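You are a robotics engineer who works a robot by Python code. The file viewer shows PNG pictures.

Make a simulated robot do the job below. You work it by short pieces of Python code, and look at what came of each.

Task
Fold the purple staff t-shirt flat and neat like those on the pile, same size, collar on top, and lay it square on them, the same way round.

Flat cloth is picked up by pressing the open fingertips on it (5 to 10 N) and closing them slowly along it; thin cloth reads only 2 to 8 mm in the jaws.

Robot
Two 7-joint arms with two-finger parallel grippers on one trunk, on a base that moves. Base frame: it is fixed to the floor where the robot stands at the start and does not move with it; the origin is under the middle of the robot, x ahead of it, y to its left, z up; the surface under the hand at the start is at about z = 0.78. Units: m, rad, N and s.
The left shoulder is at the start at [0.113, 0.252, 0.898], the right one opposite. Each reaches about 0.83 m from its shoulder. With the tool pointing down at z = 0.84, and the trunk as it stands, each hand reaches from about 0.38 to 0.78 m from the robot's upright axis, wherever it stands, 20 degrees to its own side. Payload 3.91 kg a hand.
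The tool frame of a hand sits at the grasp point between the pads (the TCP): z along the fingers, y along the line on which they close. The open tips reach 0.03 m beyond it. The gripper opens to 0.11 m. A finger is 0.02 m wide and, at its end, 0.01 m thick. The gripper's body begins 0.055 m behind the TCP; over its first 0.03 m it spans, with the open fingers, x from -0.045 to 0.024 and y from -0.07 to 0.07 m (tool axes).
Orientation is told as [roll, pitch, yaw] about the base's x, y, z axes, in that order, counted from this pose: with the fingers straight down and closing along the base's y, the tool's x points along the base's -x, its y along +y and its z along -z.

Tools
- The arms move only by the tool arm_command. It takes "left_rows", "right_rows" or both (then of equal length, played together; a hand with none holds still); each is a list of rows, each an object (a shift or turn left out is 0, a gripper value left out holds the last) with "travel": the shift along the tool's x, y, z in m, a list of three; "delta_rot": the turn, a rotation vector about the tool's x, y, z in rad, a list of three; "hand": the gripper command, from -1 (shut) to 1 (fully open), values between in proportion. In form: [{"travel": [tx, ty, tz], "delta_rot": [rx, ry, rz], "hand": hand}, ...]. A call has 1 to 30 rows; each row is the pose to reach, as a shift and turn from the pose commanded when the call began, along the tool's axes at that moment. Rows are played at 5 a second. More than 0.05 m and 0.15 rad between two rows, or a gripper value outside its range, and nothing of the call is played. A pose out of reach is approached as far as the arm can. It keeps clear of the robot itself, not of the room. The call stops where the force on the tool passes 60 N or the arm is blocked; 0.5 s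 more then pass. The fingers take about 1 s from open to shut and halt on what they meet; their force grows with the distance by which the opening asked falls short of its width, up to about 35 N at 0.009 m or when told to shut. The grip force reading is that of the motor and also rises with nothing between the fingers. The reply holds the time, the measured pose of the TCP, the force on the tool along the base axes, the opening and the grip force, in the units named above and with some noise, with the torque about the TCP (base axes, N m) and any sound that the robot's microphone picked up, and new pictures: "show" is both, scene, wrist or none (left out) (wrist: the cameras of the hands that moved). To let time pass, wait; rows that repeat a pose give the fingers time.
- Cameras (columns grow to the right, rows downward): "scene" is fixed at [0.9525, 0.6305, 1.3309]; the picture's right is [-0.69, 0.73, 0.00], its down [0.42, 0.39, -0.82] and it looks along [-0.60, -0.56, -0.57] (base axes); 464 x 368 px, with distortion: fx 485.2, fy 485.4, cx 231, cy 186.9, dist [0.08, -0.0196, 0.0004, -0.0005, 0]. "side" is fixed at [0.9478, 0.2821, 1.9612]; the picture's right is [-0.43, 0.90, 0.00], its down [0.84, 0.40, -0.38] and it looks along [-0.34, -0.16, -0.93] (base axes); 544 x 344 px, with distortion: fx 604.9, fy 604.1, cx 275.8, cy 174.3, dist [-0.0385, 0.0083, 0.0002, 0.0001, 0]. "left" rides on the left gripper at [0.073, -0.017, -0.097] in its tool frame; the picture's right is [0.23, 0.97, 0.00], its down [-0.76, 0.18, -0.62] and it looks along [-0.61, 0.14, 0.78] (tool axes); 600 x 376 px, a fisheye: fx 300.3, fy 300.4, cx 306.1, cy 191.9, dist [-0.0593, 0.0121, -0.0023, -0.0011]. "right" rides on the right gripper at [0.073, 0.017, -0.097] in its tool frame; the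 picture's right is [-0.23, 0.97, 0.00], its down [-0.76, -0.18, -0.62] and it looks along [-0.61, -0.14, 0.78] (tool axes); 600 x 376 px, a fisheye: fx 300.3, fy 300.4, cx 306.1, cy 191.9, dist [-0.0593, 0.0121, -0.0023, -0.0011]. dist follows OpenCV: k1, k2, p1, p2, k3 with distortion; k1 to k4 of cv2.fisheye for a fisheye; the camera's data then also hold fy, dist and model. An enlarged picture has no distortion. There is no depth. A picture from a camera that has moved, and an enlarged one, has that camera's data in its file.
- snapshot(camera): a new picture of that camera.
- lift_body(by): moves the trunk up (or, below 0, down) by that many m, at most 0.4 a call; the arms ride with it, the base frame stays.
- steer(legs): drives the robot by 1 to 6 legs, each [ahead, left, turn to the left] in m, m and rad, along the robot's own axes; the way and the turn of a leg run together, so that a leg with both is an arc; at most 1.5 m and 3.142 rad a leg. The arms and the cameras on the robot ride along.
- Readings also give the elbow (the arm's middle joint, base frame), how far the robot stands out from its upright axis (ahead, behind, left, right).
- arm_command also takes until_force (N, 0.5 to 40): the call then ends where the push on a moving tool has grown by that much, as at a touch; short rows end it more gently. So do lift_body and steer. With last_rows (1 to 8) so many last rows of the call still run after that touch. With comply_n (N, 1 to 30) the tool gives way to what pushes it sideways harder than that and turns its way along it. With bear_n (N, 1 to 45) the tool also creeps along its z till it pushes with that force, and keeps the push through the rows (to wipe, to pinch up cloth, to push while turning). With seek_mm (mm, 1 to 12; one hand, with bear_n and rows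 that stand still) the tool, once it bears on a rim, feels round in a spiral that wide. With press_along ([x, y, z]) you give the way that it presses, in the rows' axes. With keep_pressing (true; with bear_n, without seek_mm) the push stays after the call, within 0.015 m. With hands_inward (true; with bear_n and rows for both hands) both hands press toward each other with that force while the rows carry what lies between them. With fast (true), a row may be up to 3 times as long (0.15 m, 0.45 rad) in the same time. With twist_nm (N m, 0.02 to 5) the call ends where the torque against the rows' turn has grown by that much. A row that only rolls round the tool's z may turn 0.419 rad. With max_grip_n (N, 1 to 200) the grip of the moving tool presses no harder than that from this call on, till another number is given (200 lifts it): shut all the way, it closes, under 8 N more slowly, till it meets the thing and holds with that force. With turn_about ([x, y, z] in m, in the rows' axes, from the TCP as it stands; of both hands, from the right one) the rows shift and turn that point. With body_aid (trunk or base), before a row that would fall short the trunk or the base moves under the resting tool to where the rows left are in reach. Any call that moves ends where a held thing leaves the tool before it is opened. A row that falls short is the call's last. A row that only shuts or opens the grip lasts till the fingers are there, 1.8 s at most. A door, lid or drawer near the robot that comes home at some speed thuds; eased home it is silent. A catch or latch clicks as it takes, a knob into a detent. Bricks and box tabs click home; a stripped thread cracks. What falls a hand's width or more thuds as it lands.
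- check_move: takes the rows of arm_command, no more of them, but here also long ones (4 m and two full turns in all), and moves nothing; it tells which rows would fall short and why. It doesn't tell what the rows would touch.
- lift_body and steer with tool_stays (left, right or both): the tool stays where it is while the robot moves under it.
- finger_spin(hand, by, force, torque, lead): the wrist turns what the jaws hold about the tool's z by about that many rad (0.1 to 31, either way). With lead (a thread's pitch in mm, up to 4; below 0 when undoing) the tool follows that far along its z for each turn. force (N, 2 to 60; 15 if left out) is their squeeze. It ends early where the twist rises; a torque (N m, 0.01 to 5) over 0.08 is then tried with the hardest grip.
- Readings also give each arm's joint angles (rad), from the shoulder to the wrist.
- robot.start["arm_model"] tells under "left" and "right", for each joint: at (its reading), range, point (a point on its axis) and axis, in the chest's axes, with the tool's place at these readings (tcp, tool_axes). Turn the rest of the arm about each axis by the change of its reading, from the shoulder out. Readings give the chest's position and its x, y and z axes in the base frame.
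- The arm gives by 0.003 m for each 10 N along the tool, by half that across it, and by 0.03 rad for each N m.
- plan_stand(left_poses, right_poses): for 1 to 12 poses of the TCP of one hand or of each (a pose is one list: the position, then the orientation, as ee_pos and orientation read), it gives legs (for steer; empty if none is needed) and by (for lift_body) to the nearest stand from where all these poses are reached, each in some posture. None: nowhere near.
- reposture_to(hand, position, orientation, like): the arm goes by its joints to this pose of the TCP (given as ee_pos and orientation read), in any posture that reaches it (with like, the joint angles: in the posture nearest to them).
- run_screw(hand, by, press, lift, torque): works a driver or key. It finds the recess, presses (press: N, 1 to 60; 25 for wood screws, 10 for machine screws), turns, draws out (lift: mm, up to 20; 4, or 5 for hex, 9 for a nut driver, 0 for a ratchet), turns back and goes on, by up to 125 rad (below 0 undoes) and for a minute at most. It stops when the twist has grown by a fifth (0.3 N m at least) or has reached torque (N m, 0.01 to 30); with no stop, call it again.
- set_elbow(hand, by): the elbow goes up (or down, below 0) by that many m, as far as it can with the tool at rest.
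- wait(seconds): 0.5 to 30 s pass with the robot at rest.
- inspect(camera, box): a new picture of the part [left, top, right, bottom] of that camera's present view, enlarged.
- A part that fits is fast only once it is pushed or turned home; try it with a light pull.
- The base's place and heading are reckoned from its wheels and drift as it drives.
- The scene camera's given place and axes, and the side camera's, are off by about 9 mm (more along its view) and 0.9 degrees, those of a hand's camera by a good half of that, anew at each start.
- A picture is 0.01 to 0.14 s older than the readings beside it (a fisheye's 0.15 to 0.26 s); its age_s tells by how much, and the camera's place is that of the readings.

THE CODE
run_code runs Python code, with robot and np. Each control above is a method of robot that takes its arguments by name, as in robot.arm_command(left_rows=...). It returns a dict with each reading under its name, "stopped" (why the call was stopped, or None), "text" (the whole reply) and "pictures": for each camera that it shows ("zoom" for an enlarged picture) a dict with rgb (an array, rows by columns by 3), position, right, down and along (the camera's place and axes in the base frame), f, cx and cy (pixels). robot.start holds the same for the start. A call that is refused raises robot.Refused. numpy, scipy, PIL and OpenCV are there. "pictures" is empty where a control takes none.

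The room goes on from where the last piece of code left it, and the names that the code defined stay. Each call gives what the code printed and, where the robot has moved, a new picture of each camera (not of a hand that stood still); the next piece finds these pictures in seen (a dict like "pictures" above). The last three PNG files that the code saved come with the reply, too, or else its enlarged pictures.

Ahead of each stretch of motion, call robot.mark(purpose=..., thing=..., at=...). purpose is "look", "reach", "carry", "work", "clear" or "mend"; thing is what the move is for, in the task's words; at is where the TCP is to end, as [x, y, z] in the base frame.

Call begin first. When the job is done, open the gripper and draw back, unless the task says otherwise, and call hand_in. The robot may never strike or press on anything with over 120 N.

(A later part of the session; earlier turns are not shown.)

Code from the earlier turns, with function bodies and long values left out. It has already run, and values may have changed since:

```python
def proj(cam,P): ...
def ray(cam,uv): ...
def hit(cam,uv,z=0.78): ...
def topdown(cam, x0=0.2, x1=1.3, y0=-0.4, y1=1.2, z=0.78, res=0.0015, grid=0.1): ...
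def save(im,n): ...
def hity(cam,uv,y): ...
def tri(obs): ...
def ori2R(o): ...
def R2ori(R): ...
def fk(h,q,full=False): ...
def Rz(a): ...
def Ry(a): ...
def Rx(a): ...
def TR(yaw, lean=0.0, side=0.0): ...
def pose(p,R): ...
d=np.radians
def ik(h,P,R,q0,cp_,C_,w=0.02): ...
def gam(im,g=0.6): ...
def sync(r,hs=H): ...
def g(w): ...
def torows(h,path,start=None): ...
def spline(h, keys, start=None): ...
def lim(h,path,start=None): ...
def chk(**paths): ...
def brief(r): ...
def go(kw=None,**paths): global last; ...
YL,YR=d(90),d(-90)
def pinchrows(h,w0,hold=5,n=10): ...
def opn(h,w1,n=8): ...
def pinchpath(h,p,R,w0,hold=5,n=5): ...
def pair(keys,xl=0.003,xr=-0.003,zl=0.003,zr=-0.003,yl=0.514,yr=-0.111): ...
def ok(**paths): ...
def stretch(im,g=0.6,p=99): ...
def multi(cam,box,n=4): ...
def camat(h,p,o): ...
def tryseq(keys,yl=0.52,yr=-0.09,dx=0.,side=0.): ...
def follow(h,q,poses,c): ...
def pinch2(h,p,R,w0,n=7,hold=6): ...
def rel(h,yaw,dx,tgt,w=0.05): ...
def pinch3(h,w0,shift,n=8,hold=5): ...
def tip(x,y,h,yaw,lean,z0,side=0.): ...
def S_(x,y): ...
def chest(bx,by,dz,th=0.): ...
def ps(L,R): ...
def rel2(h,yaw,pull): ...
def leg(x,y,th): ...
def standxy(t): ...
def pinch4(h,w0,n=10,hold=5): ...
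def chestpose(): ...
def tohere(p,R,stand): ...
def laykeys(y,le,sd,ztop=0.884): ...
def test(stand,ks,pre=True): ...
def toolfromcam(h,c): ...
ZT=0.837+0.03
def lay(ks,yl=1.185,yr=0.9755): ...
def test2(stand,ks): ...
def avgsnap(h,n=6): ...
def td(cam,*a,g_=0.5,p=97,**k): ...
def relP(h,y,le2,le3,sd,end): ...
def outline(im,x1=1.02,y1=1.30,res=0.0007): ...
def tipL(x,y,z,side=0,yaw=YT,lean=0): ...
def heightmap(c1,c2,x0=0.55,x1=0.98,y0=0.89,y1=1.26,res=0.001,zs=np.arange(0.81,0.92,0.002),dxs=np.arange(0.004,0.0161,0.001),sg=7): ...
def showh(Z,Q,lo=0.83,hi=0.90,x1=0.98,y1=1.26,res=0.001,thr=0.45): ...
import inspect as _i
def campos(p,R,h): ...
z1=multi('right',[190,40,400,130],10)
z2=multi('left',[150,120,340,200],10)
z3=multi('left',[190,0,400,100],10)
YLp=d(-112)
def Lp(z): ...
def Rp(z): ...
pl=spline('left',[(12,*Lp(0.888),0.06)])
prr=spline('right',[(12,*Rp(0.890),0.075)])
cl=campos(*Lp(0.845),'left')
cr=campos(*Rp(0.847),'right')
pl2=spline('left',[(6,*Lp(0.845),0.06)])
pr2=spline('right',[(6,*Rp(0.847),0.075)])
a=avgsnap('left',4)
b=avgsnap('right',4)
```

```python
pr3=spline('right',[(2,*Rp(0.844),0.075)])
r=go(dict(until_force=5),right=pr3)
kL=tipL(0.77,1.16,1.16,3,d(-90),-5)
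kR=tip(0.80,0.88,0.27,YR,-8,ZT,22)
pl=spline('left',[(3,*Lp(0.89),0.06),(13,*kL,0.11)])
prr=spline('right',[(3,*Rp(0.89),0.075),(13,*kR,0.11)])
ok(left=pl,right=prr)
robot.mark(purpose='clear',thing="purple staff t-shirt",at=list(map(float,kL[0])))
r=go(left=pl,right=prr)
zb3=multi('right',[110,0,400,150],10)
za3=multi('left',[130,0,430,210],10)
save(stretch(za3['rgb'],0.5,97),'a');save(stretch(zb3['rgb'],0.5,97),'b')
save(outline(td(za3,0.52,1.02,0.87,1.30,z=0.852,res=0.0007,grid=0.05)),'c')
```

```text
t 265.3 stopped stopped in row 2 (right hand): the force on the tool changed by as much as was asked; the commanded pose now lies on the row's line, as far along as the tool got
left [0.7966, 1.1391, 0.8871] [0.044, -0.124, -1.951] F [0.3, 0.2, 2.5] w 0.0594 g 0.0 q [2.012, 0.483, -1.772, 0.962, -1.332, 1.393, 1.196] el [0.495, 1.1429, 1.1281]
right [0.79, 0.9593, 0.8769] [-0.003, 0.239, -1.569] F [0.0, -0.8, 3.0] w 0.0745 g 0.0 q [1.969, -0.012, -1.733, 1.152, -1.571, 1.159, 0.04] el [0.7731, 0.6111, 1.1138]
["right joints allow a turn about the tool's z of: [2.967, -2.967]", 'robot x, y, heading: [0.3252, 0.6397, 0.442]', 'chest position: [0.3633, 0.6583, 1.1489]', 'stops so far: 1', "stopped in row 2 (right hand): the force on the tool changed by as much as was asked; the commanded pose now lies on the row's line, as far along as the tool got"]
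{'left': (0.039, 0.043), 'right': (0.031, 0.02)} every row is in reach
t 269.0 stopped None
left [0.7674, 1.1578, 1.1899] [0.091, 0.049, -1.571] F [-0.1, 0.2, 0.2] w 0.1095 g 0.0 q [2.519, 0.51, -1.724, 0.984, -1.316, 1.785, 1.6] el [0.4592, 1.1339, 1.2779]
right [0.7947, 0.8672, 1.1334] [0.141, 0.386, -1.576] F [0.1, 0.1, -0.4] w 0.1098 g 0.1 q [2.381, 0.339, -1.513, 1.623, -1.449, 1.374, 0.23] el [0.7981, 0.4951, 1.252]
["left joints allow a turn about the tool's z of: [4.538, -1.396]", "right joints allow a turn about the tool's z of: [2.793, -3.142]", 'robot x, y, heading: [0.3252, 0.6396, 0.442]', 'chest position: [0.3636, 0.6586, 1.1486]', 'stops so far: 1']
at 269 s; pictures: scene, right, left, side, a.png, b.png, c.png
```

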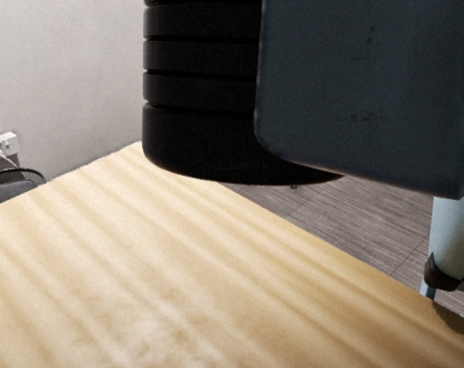

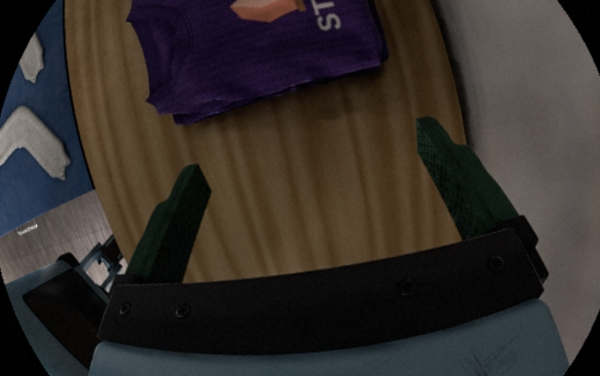

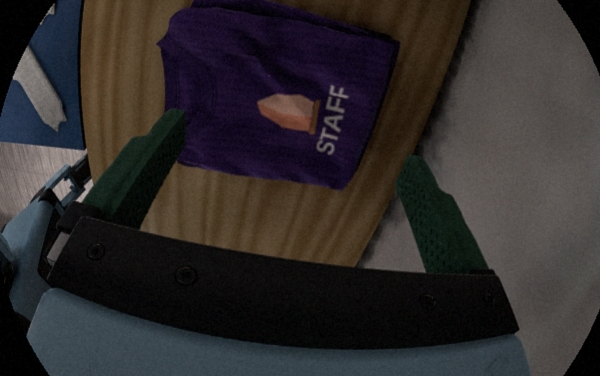

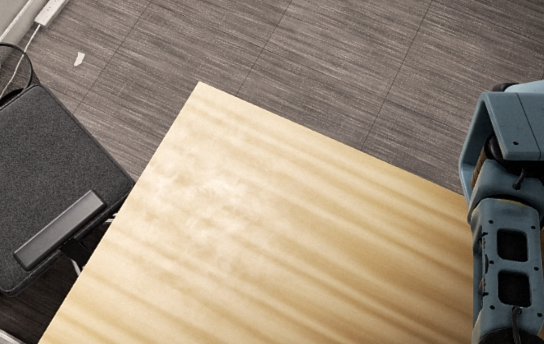

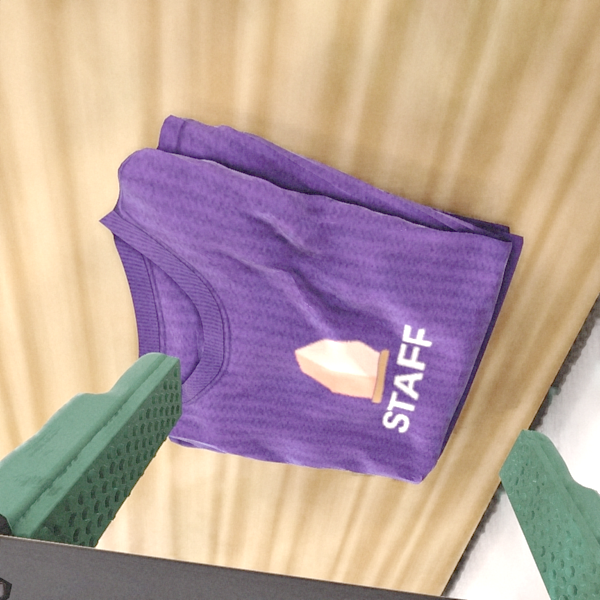

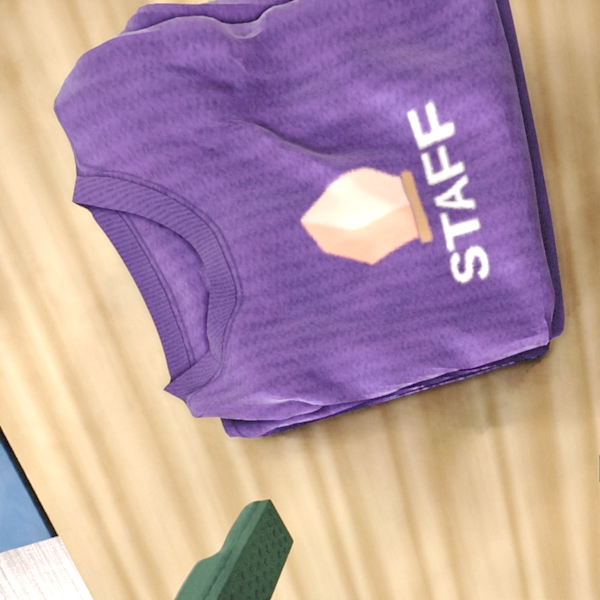

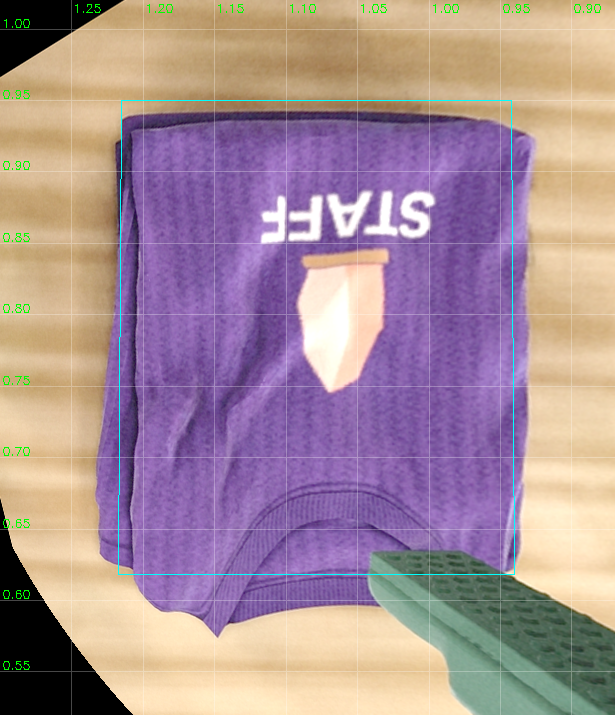

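```python
Z,Q=heightmap(za3,zb3,dxs=np.arange(0.002,0.0141,0.001),zs=np.arange(0.82,0.895,0.002))
save(showh(Z,Q),'h')
save(outline(td(zb3,0.52,1.02,0.87,1.30,z=0.852,res=0.0007,grid=0.05)),'c')
xs=np.arange(0.98,0.55,-0.001);ys=np.arange(1.26,0.89,-0.001);Yg,Xg=np.meshgrid(ys,xs)
m=(Q>0.55)&(Xg>0.66)&(Xg<0.90)&(Yg>0.955)&(Yg<1.18)
print(m.mean(),np.percentile(Z[m],[5,25,50,75,95,99]))
```

```text
0.2733060967944689 [0.824 0.85  0.854 0.86  0.864 0.888]
at 269 s; pictures: h.png, c.png
```

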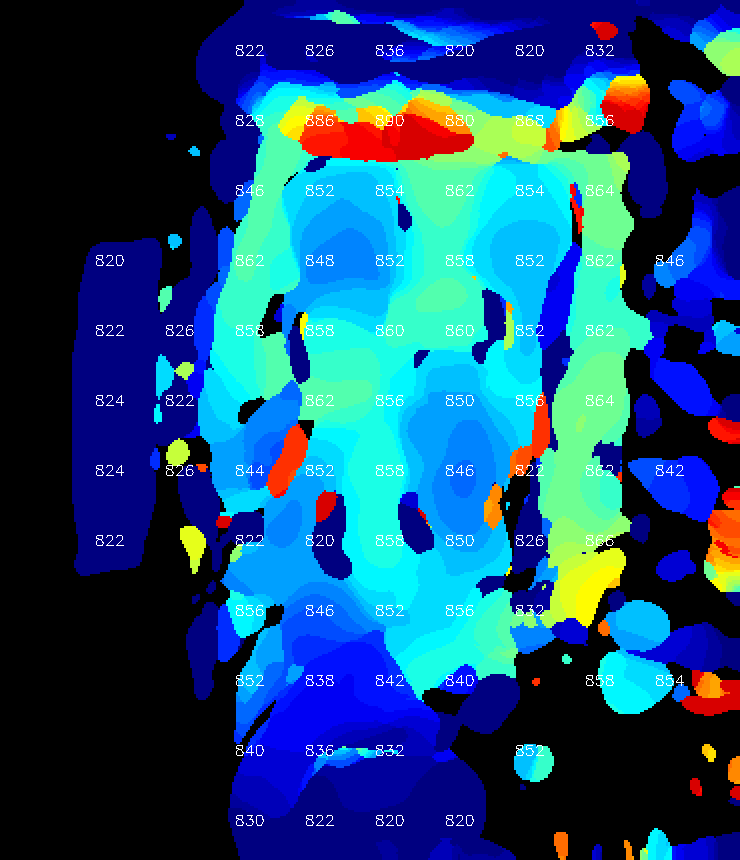

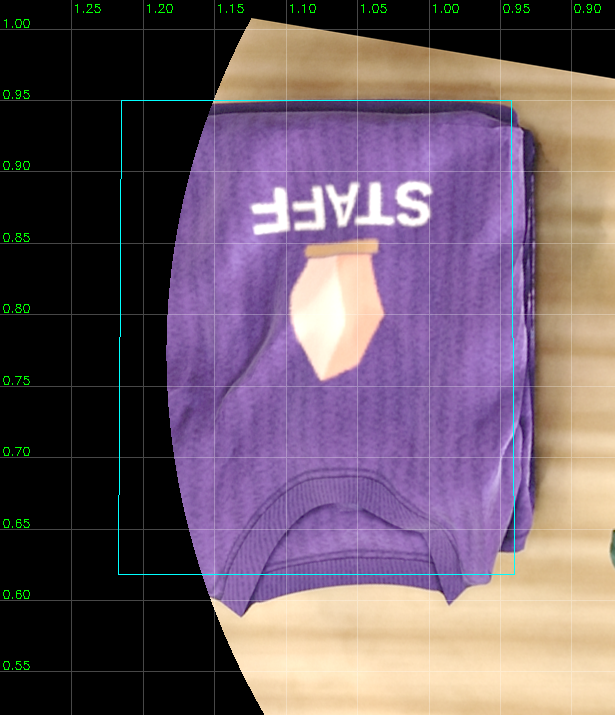

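```python
src=_i.getsource(proj).replace("(r2>1.5)","(r2>(1.5 if m is not None else 6))")
exec(src)
zb4=multi('right',[100,0,330,130],12)
za4=multi('left',[140,0,330,190],12)
Z,Q=heightmap(za4,zb4,x0=0.55,x1=0.82,y0=0.90,y1=1.26,dxs=np.arange(0.005,0.0131,0.001),zs=np.arange(0.825,0.89,0.002),sg=6)
save(showh(Z,Q,thr=0.4),'h')
t1=outline(td(zb3,0.52,1.02,0.87,1.30,z=0.855,res=0.0007,grid=0.05))
save(t1,'c');save(stretch(zb4['rgb'],0.5,90),'b')
```

```text
at 269 s; pictures: h.png, c.png, b.png
```

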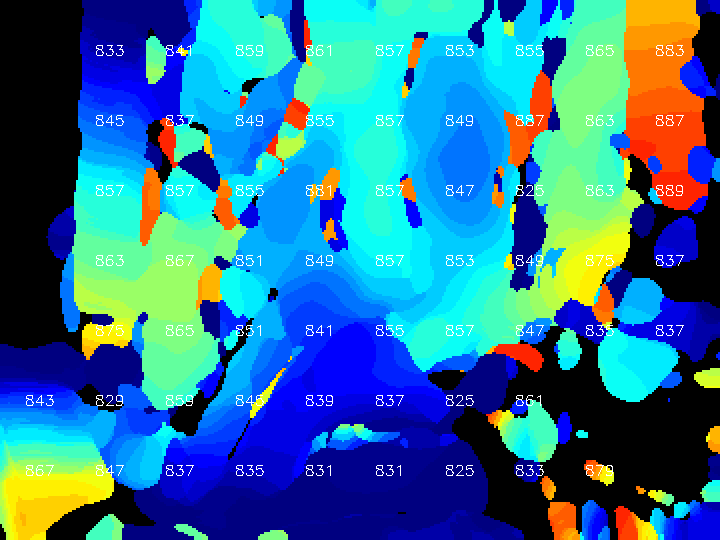

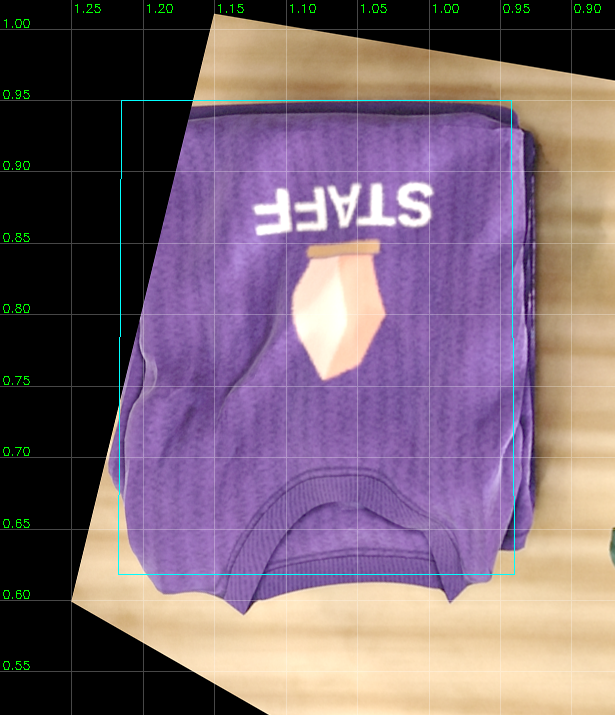

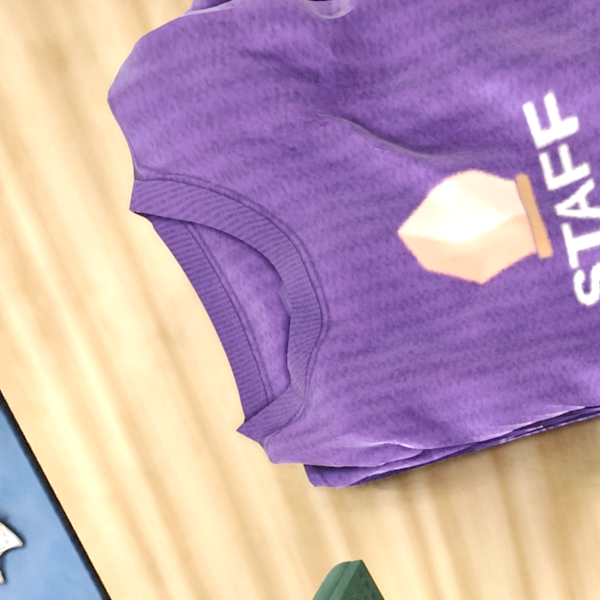

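```python
def Lp(z): return tipL(0.682,1.186,z,-4,YR,0)
def Rp(z): return tipL(0.683,0.969,z,14,YR,0)
pl=spline('left',[(12,*Lp(0.886),0.03)])
prr=spline('right',[(12,*Rp(0.886),0.03)])
pl2=spline('left',[(6,*Lp(0.846),0.03)],start=Lp(0.886))
pr2=spline('right',[(6,*Rp(0.846),0.03)],start=Rp(0.886))
ok(left=pl+pl2,right=prr+pr2)
robot.mark(purpose='work',thing="purple staff t-shirt: pat the shoulders flat",at=list(map(float,Lp(0.846)[0])))
r=go(left=pl,right=prr)
r=go(dict(until_force=6),left=spline('left',[(6,*Lp(0.846),0.03)]),right=spline('right',[(6,*Rp(0.846),0.03)]))
a=avgsnap('left',4); b=avgsnap('right',4)
save(stretch(a['rgb'],0.5,97),'a');save(stretch(b['rgb'],0.5,97),'b')
```

```text
{'left': (0.024, 0.013), 'right': (0.022, 0.016)} every row is in reach
t 272.5 stopped None
left [0.6823, 1.1887, 0.9154] [0.004, -0.068, -1.574] F [0.1, 0.2, 0.1] w 0.0302 g 0.0 q [2.147, 0.89, -1.85, 1.478, -1.412, 1.377, 1.682] el [0.3781, 1.21, 1.1579]
right [0.6837, 0.9623, 0.9137] [0.004, 0.25, -1.576] F [0.0, 0.4, 0.2] w 0.0297 g 0.2 q [2.065, -0.051, -1.735, 1.463, -1.625, 1.18, 0.412] el [0.7671, 0.622, 1.1451]
["left joints allow a turn about the tool's z of: [4.712, -1.222]", "right joints allow a turn about the tool's z of: [2.618, -3.316]", 'robot x, y, heading: [0.3252, 0.6396, 0.442]', 'chest position: [0.3637, 0.6588, 1.1487]', 'stops so far: 1']
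t 274.9 stopped stopped in row 6 (left hand): the force on the tool changed by as much as was asked; the commanded pose now lies on the row's line, as far along as the tool got
left [0.6826, 1.1883, 0.8842] [0.004, -0.068, -1.574] F [-0.3, 0.4, 3.7] w 0.0302 g 0.2 q [2.086, 0.878, -1.855, 1.459, -1.438, 1.321, 1.676] el [0.3819, 1.2091, 1.144]
right [0.6836, 0.9621, 0.8802] [0.005, 0.251, -1.576] F [0.5, 0.8, 2.4] w 0.0297 g 0.2 q [2.011, -0.058, -1.775, 1.443, -1.676, 1.136, 0.415] el [0.7649, 0.6239, 1.1261]
["left joints allow a turn about the tool's z of: [4.538, -1.222]", "right joints allow a turn about the tool's z of: [2.618, -3.316]", 'robot x, y, heading: [0.3252, 0.6397, 0.442]', 'chest position: [0.3632, 0.6583, 1.1487]', 'stops so far: 1', "stopped in row 6 (left hand): the force on the tool changed by as much as was asked; the commanded pose now lies on the row's line, as far along as the tool got"]
at 275 s; pictures: scene, right, left, side, a.png, b.png
```

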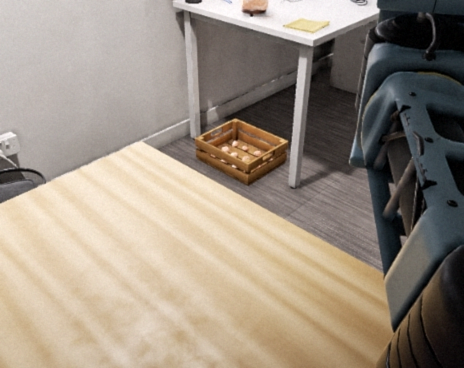

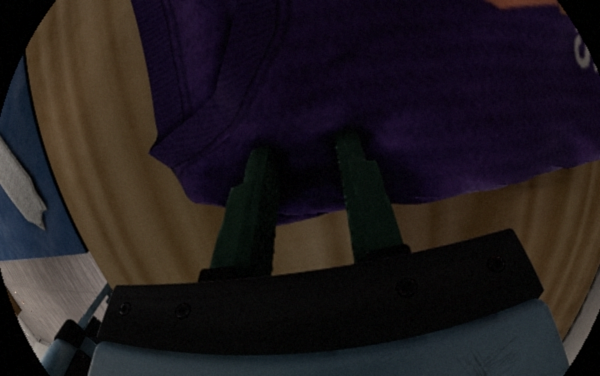

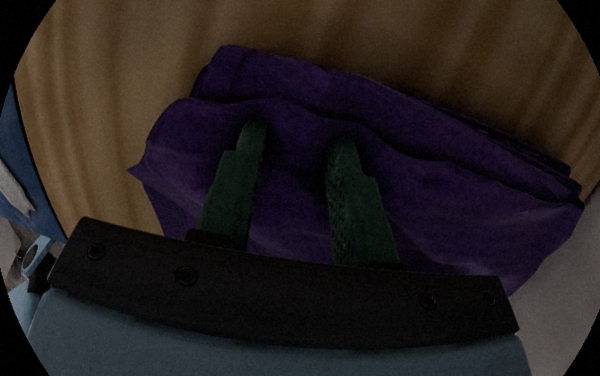

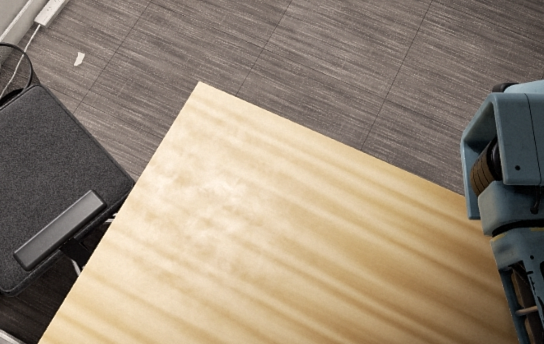

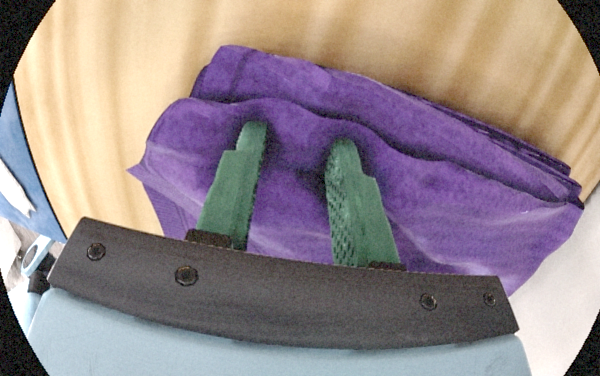

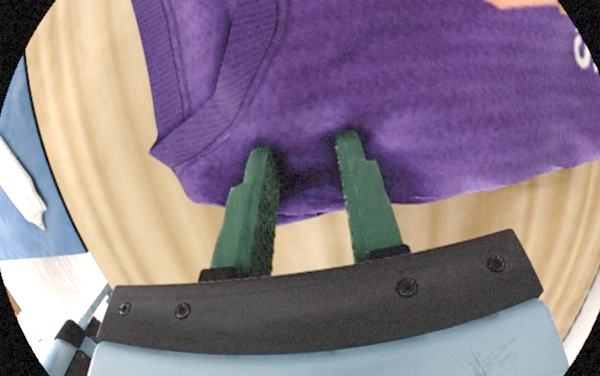

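```python
pl=spline('left',[(3,*Lp(0.892),0.03),(13,*kL,0.11)])
prr=spline('right',[(3,*Rp(0.892),0.03),(13,*kR,0.11)])
ok(left=pl,right=prr)
robot.mark(purpose='clear',thing="purple staff t-shirt",at=list(map(float,kL[0])))
r=go(left=pl,right=prr)
zb5=multi('right',[110,0,400,150],10)
za5=multi('left',[130,0,430,210],10)
Z,Q=heightmap(za5,zb5,dxs=np.arange(0.005,0.0131,0.001),zs=np.arange(0.825,0.89,0.002))
save(showh(Z,Q),'h')
save(stretch(zb5['rgb'],0.5,97),'b')
save(outline(td(za5,0.52,1.02,0.87,1.30,z=0.852,res=0.0007,grid=0.05)),'c')
```

```text
{'left': (0.04, 0.015), 'right': (0.037, 0.02)} every row is in reach
t 278.7 stopped None
left [0.7692, 1.1578, 1.1881] [0.084, 0.049, -1.567] F [-0.1, 0.1, 0.0] w 0.11 g 0.0 q [2.496, 0.503, -1.691, 0.972, -1.344, 1.803, 1.604] el [0.4631, 1.133, 1.274]
right [0.7966, 0.8695, 1.1338] [0.136, 0.377, -1.571] F [0.2, 0.5, -0.4] w 0.1095 g 0.0 q [2.367, 0.328, -1.499, 1.6, -1.45, 1.391, 0.211] el [0.798, 0.499, 1.2487]
["left joints allow a turn about the tool's z of: [4.538, -1.396]", "right joints allow a turn about the tool's z of: [2.793, -3.142]", 'robot x, y, heading: [0.3252, 0.6397, 0.442]', 'chest position: [0.3635, 0.6587, 1.1493]', 'stops so far: 1']
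at 279 s; pictures: scene, right, left, side, h.png, b.png, c.png
```

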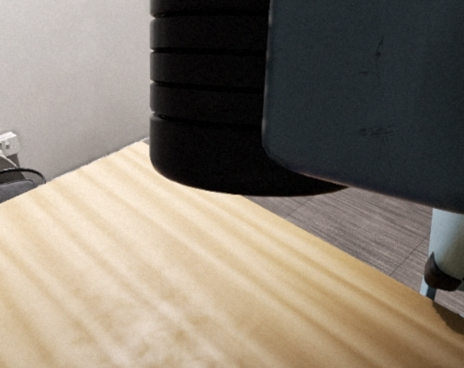

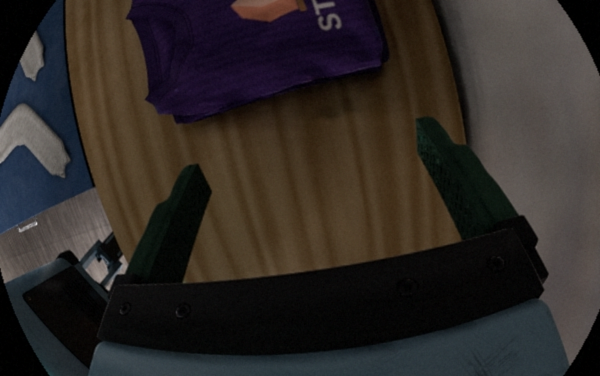

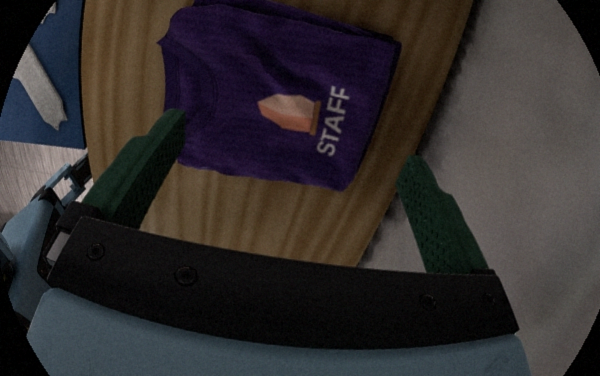

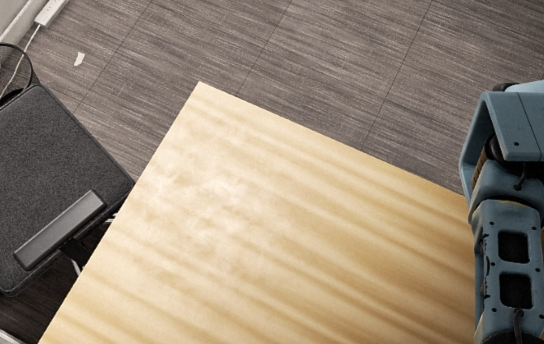

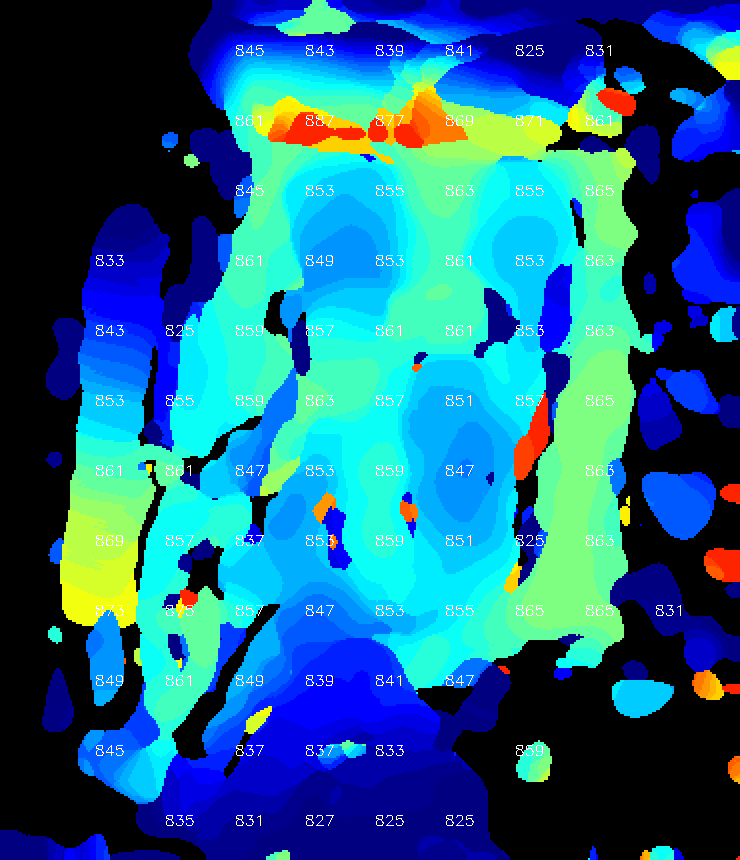

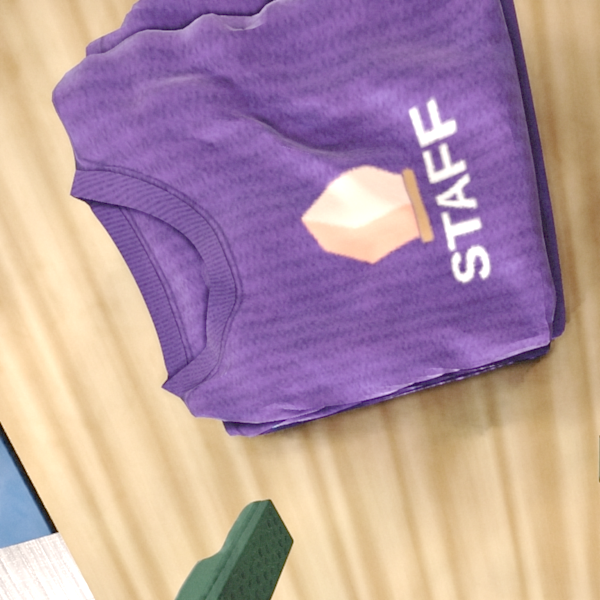

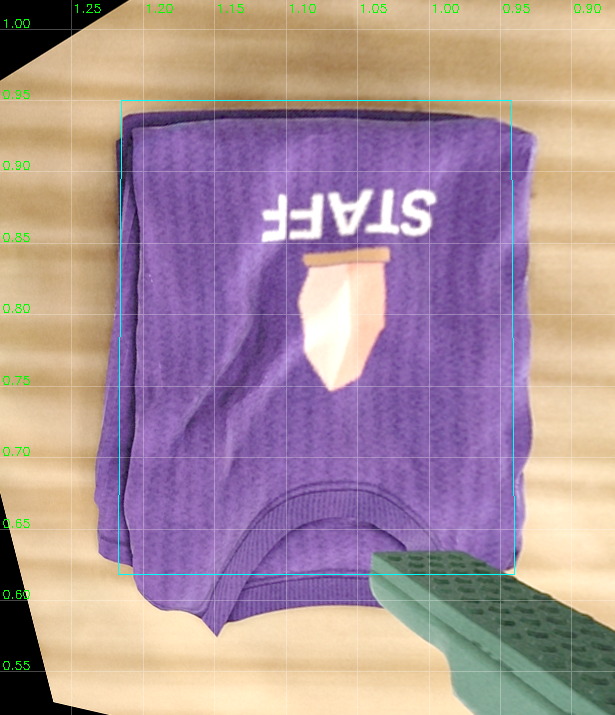

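Request:
hand_in()

```text
Handed in.
```

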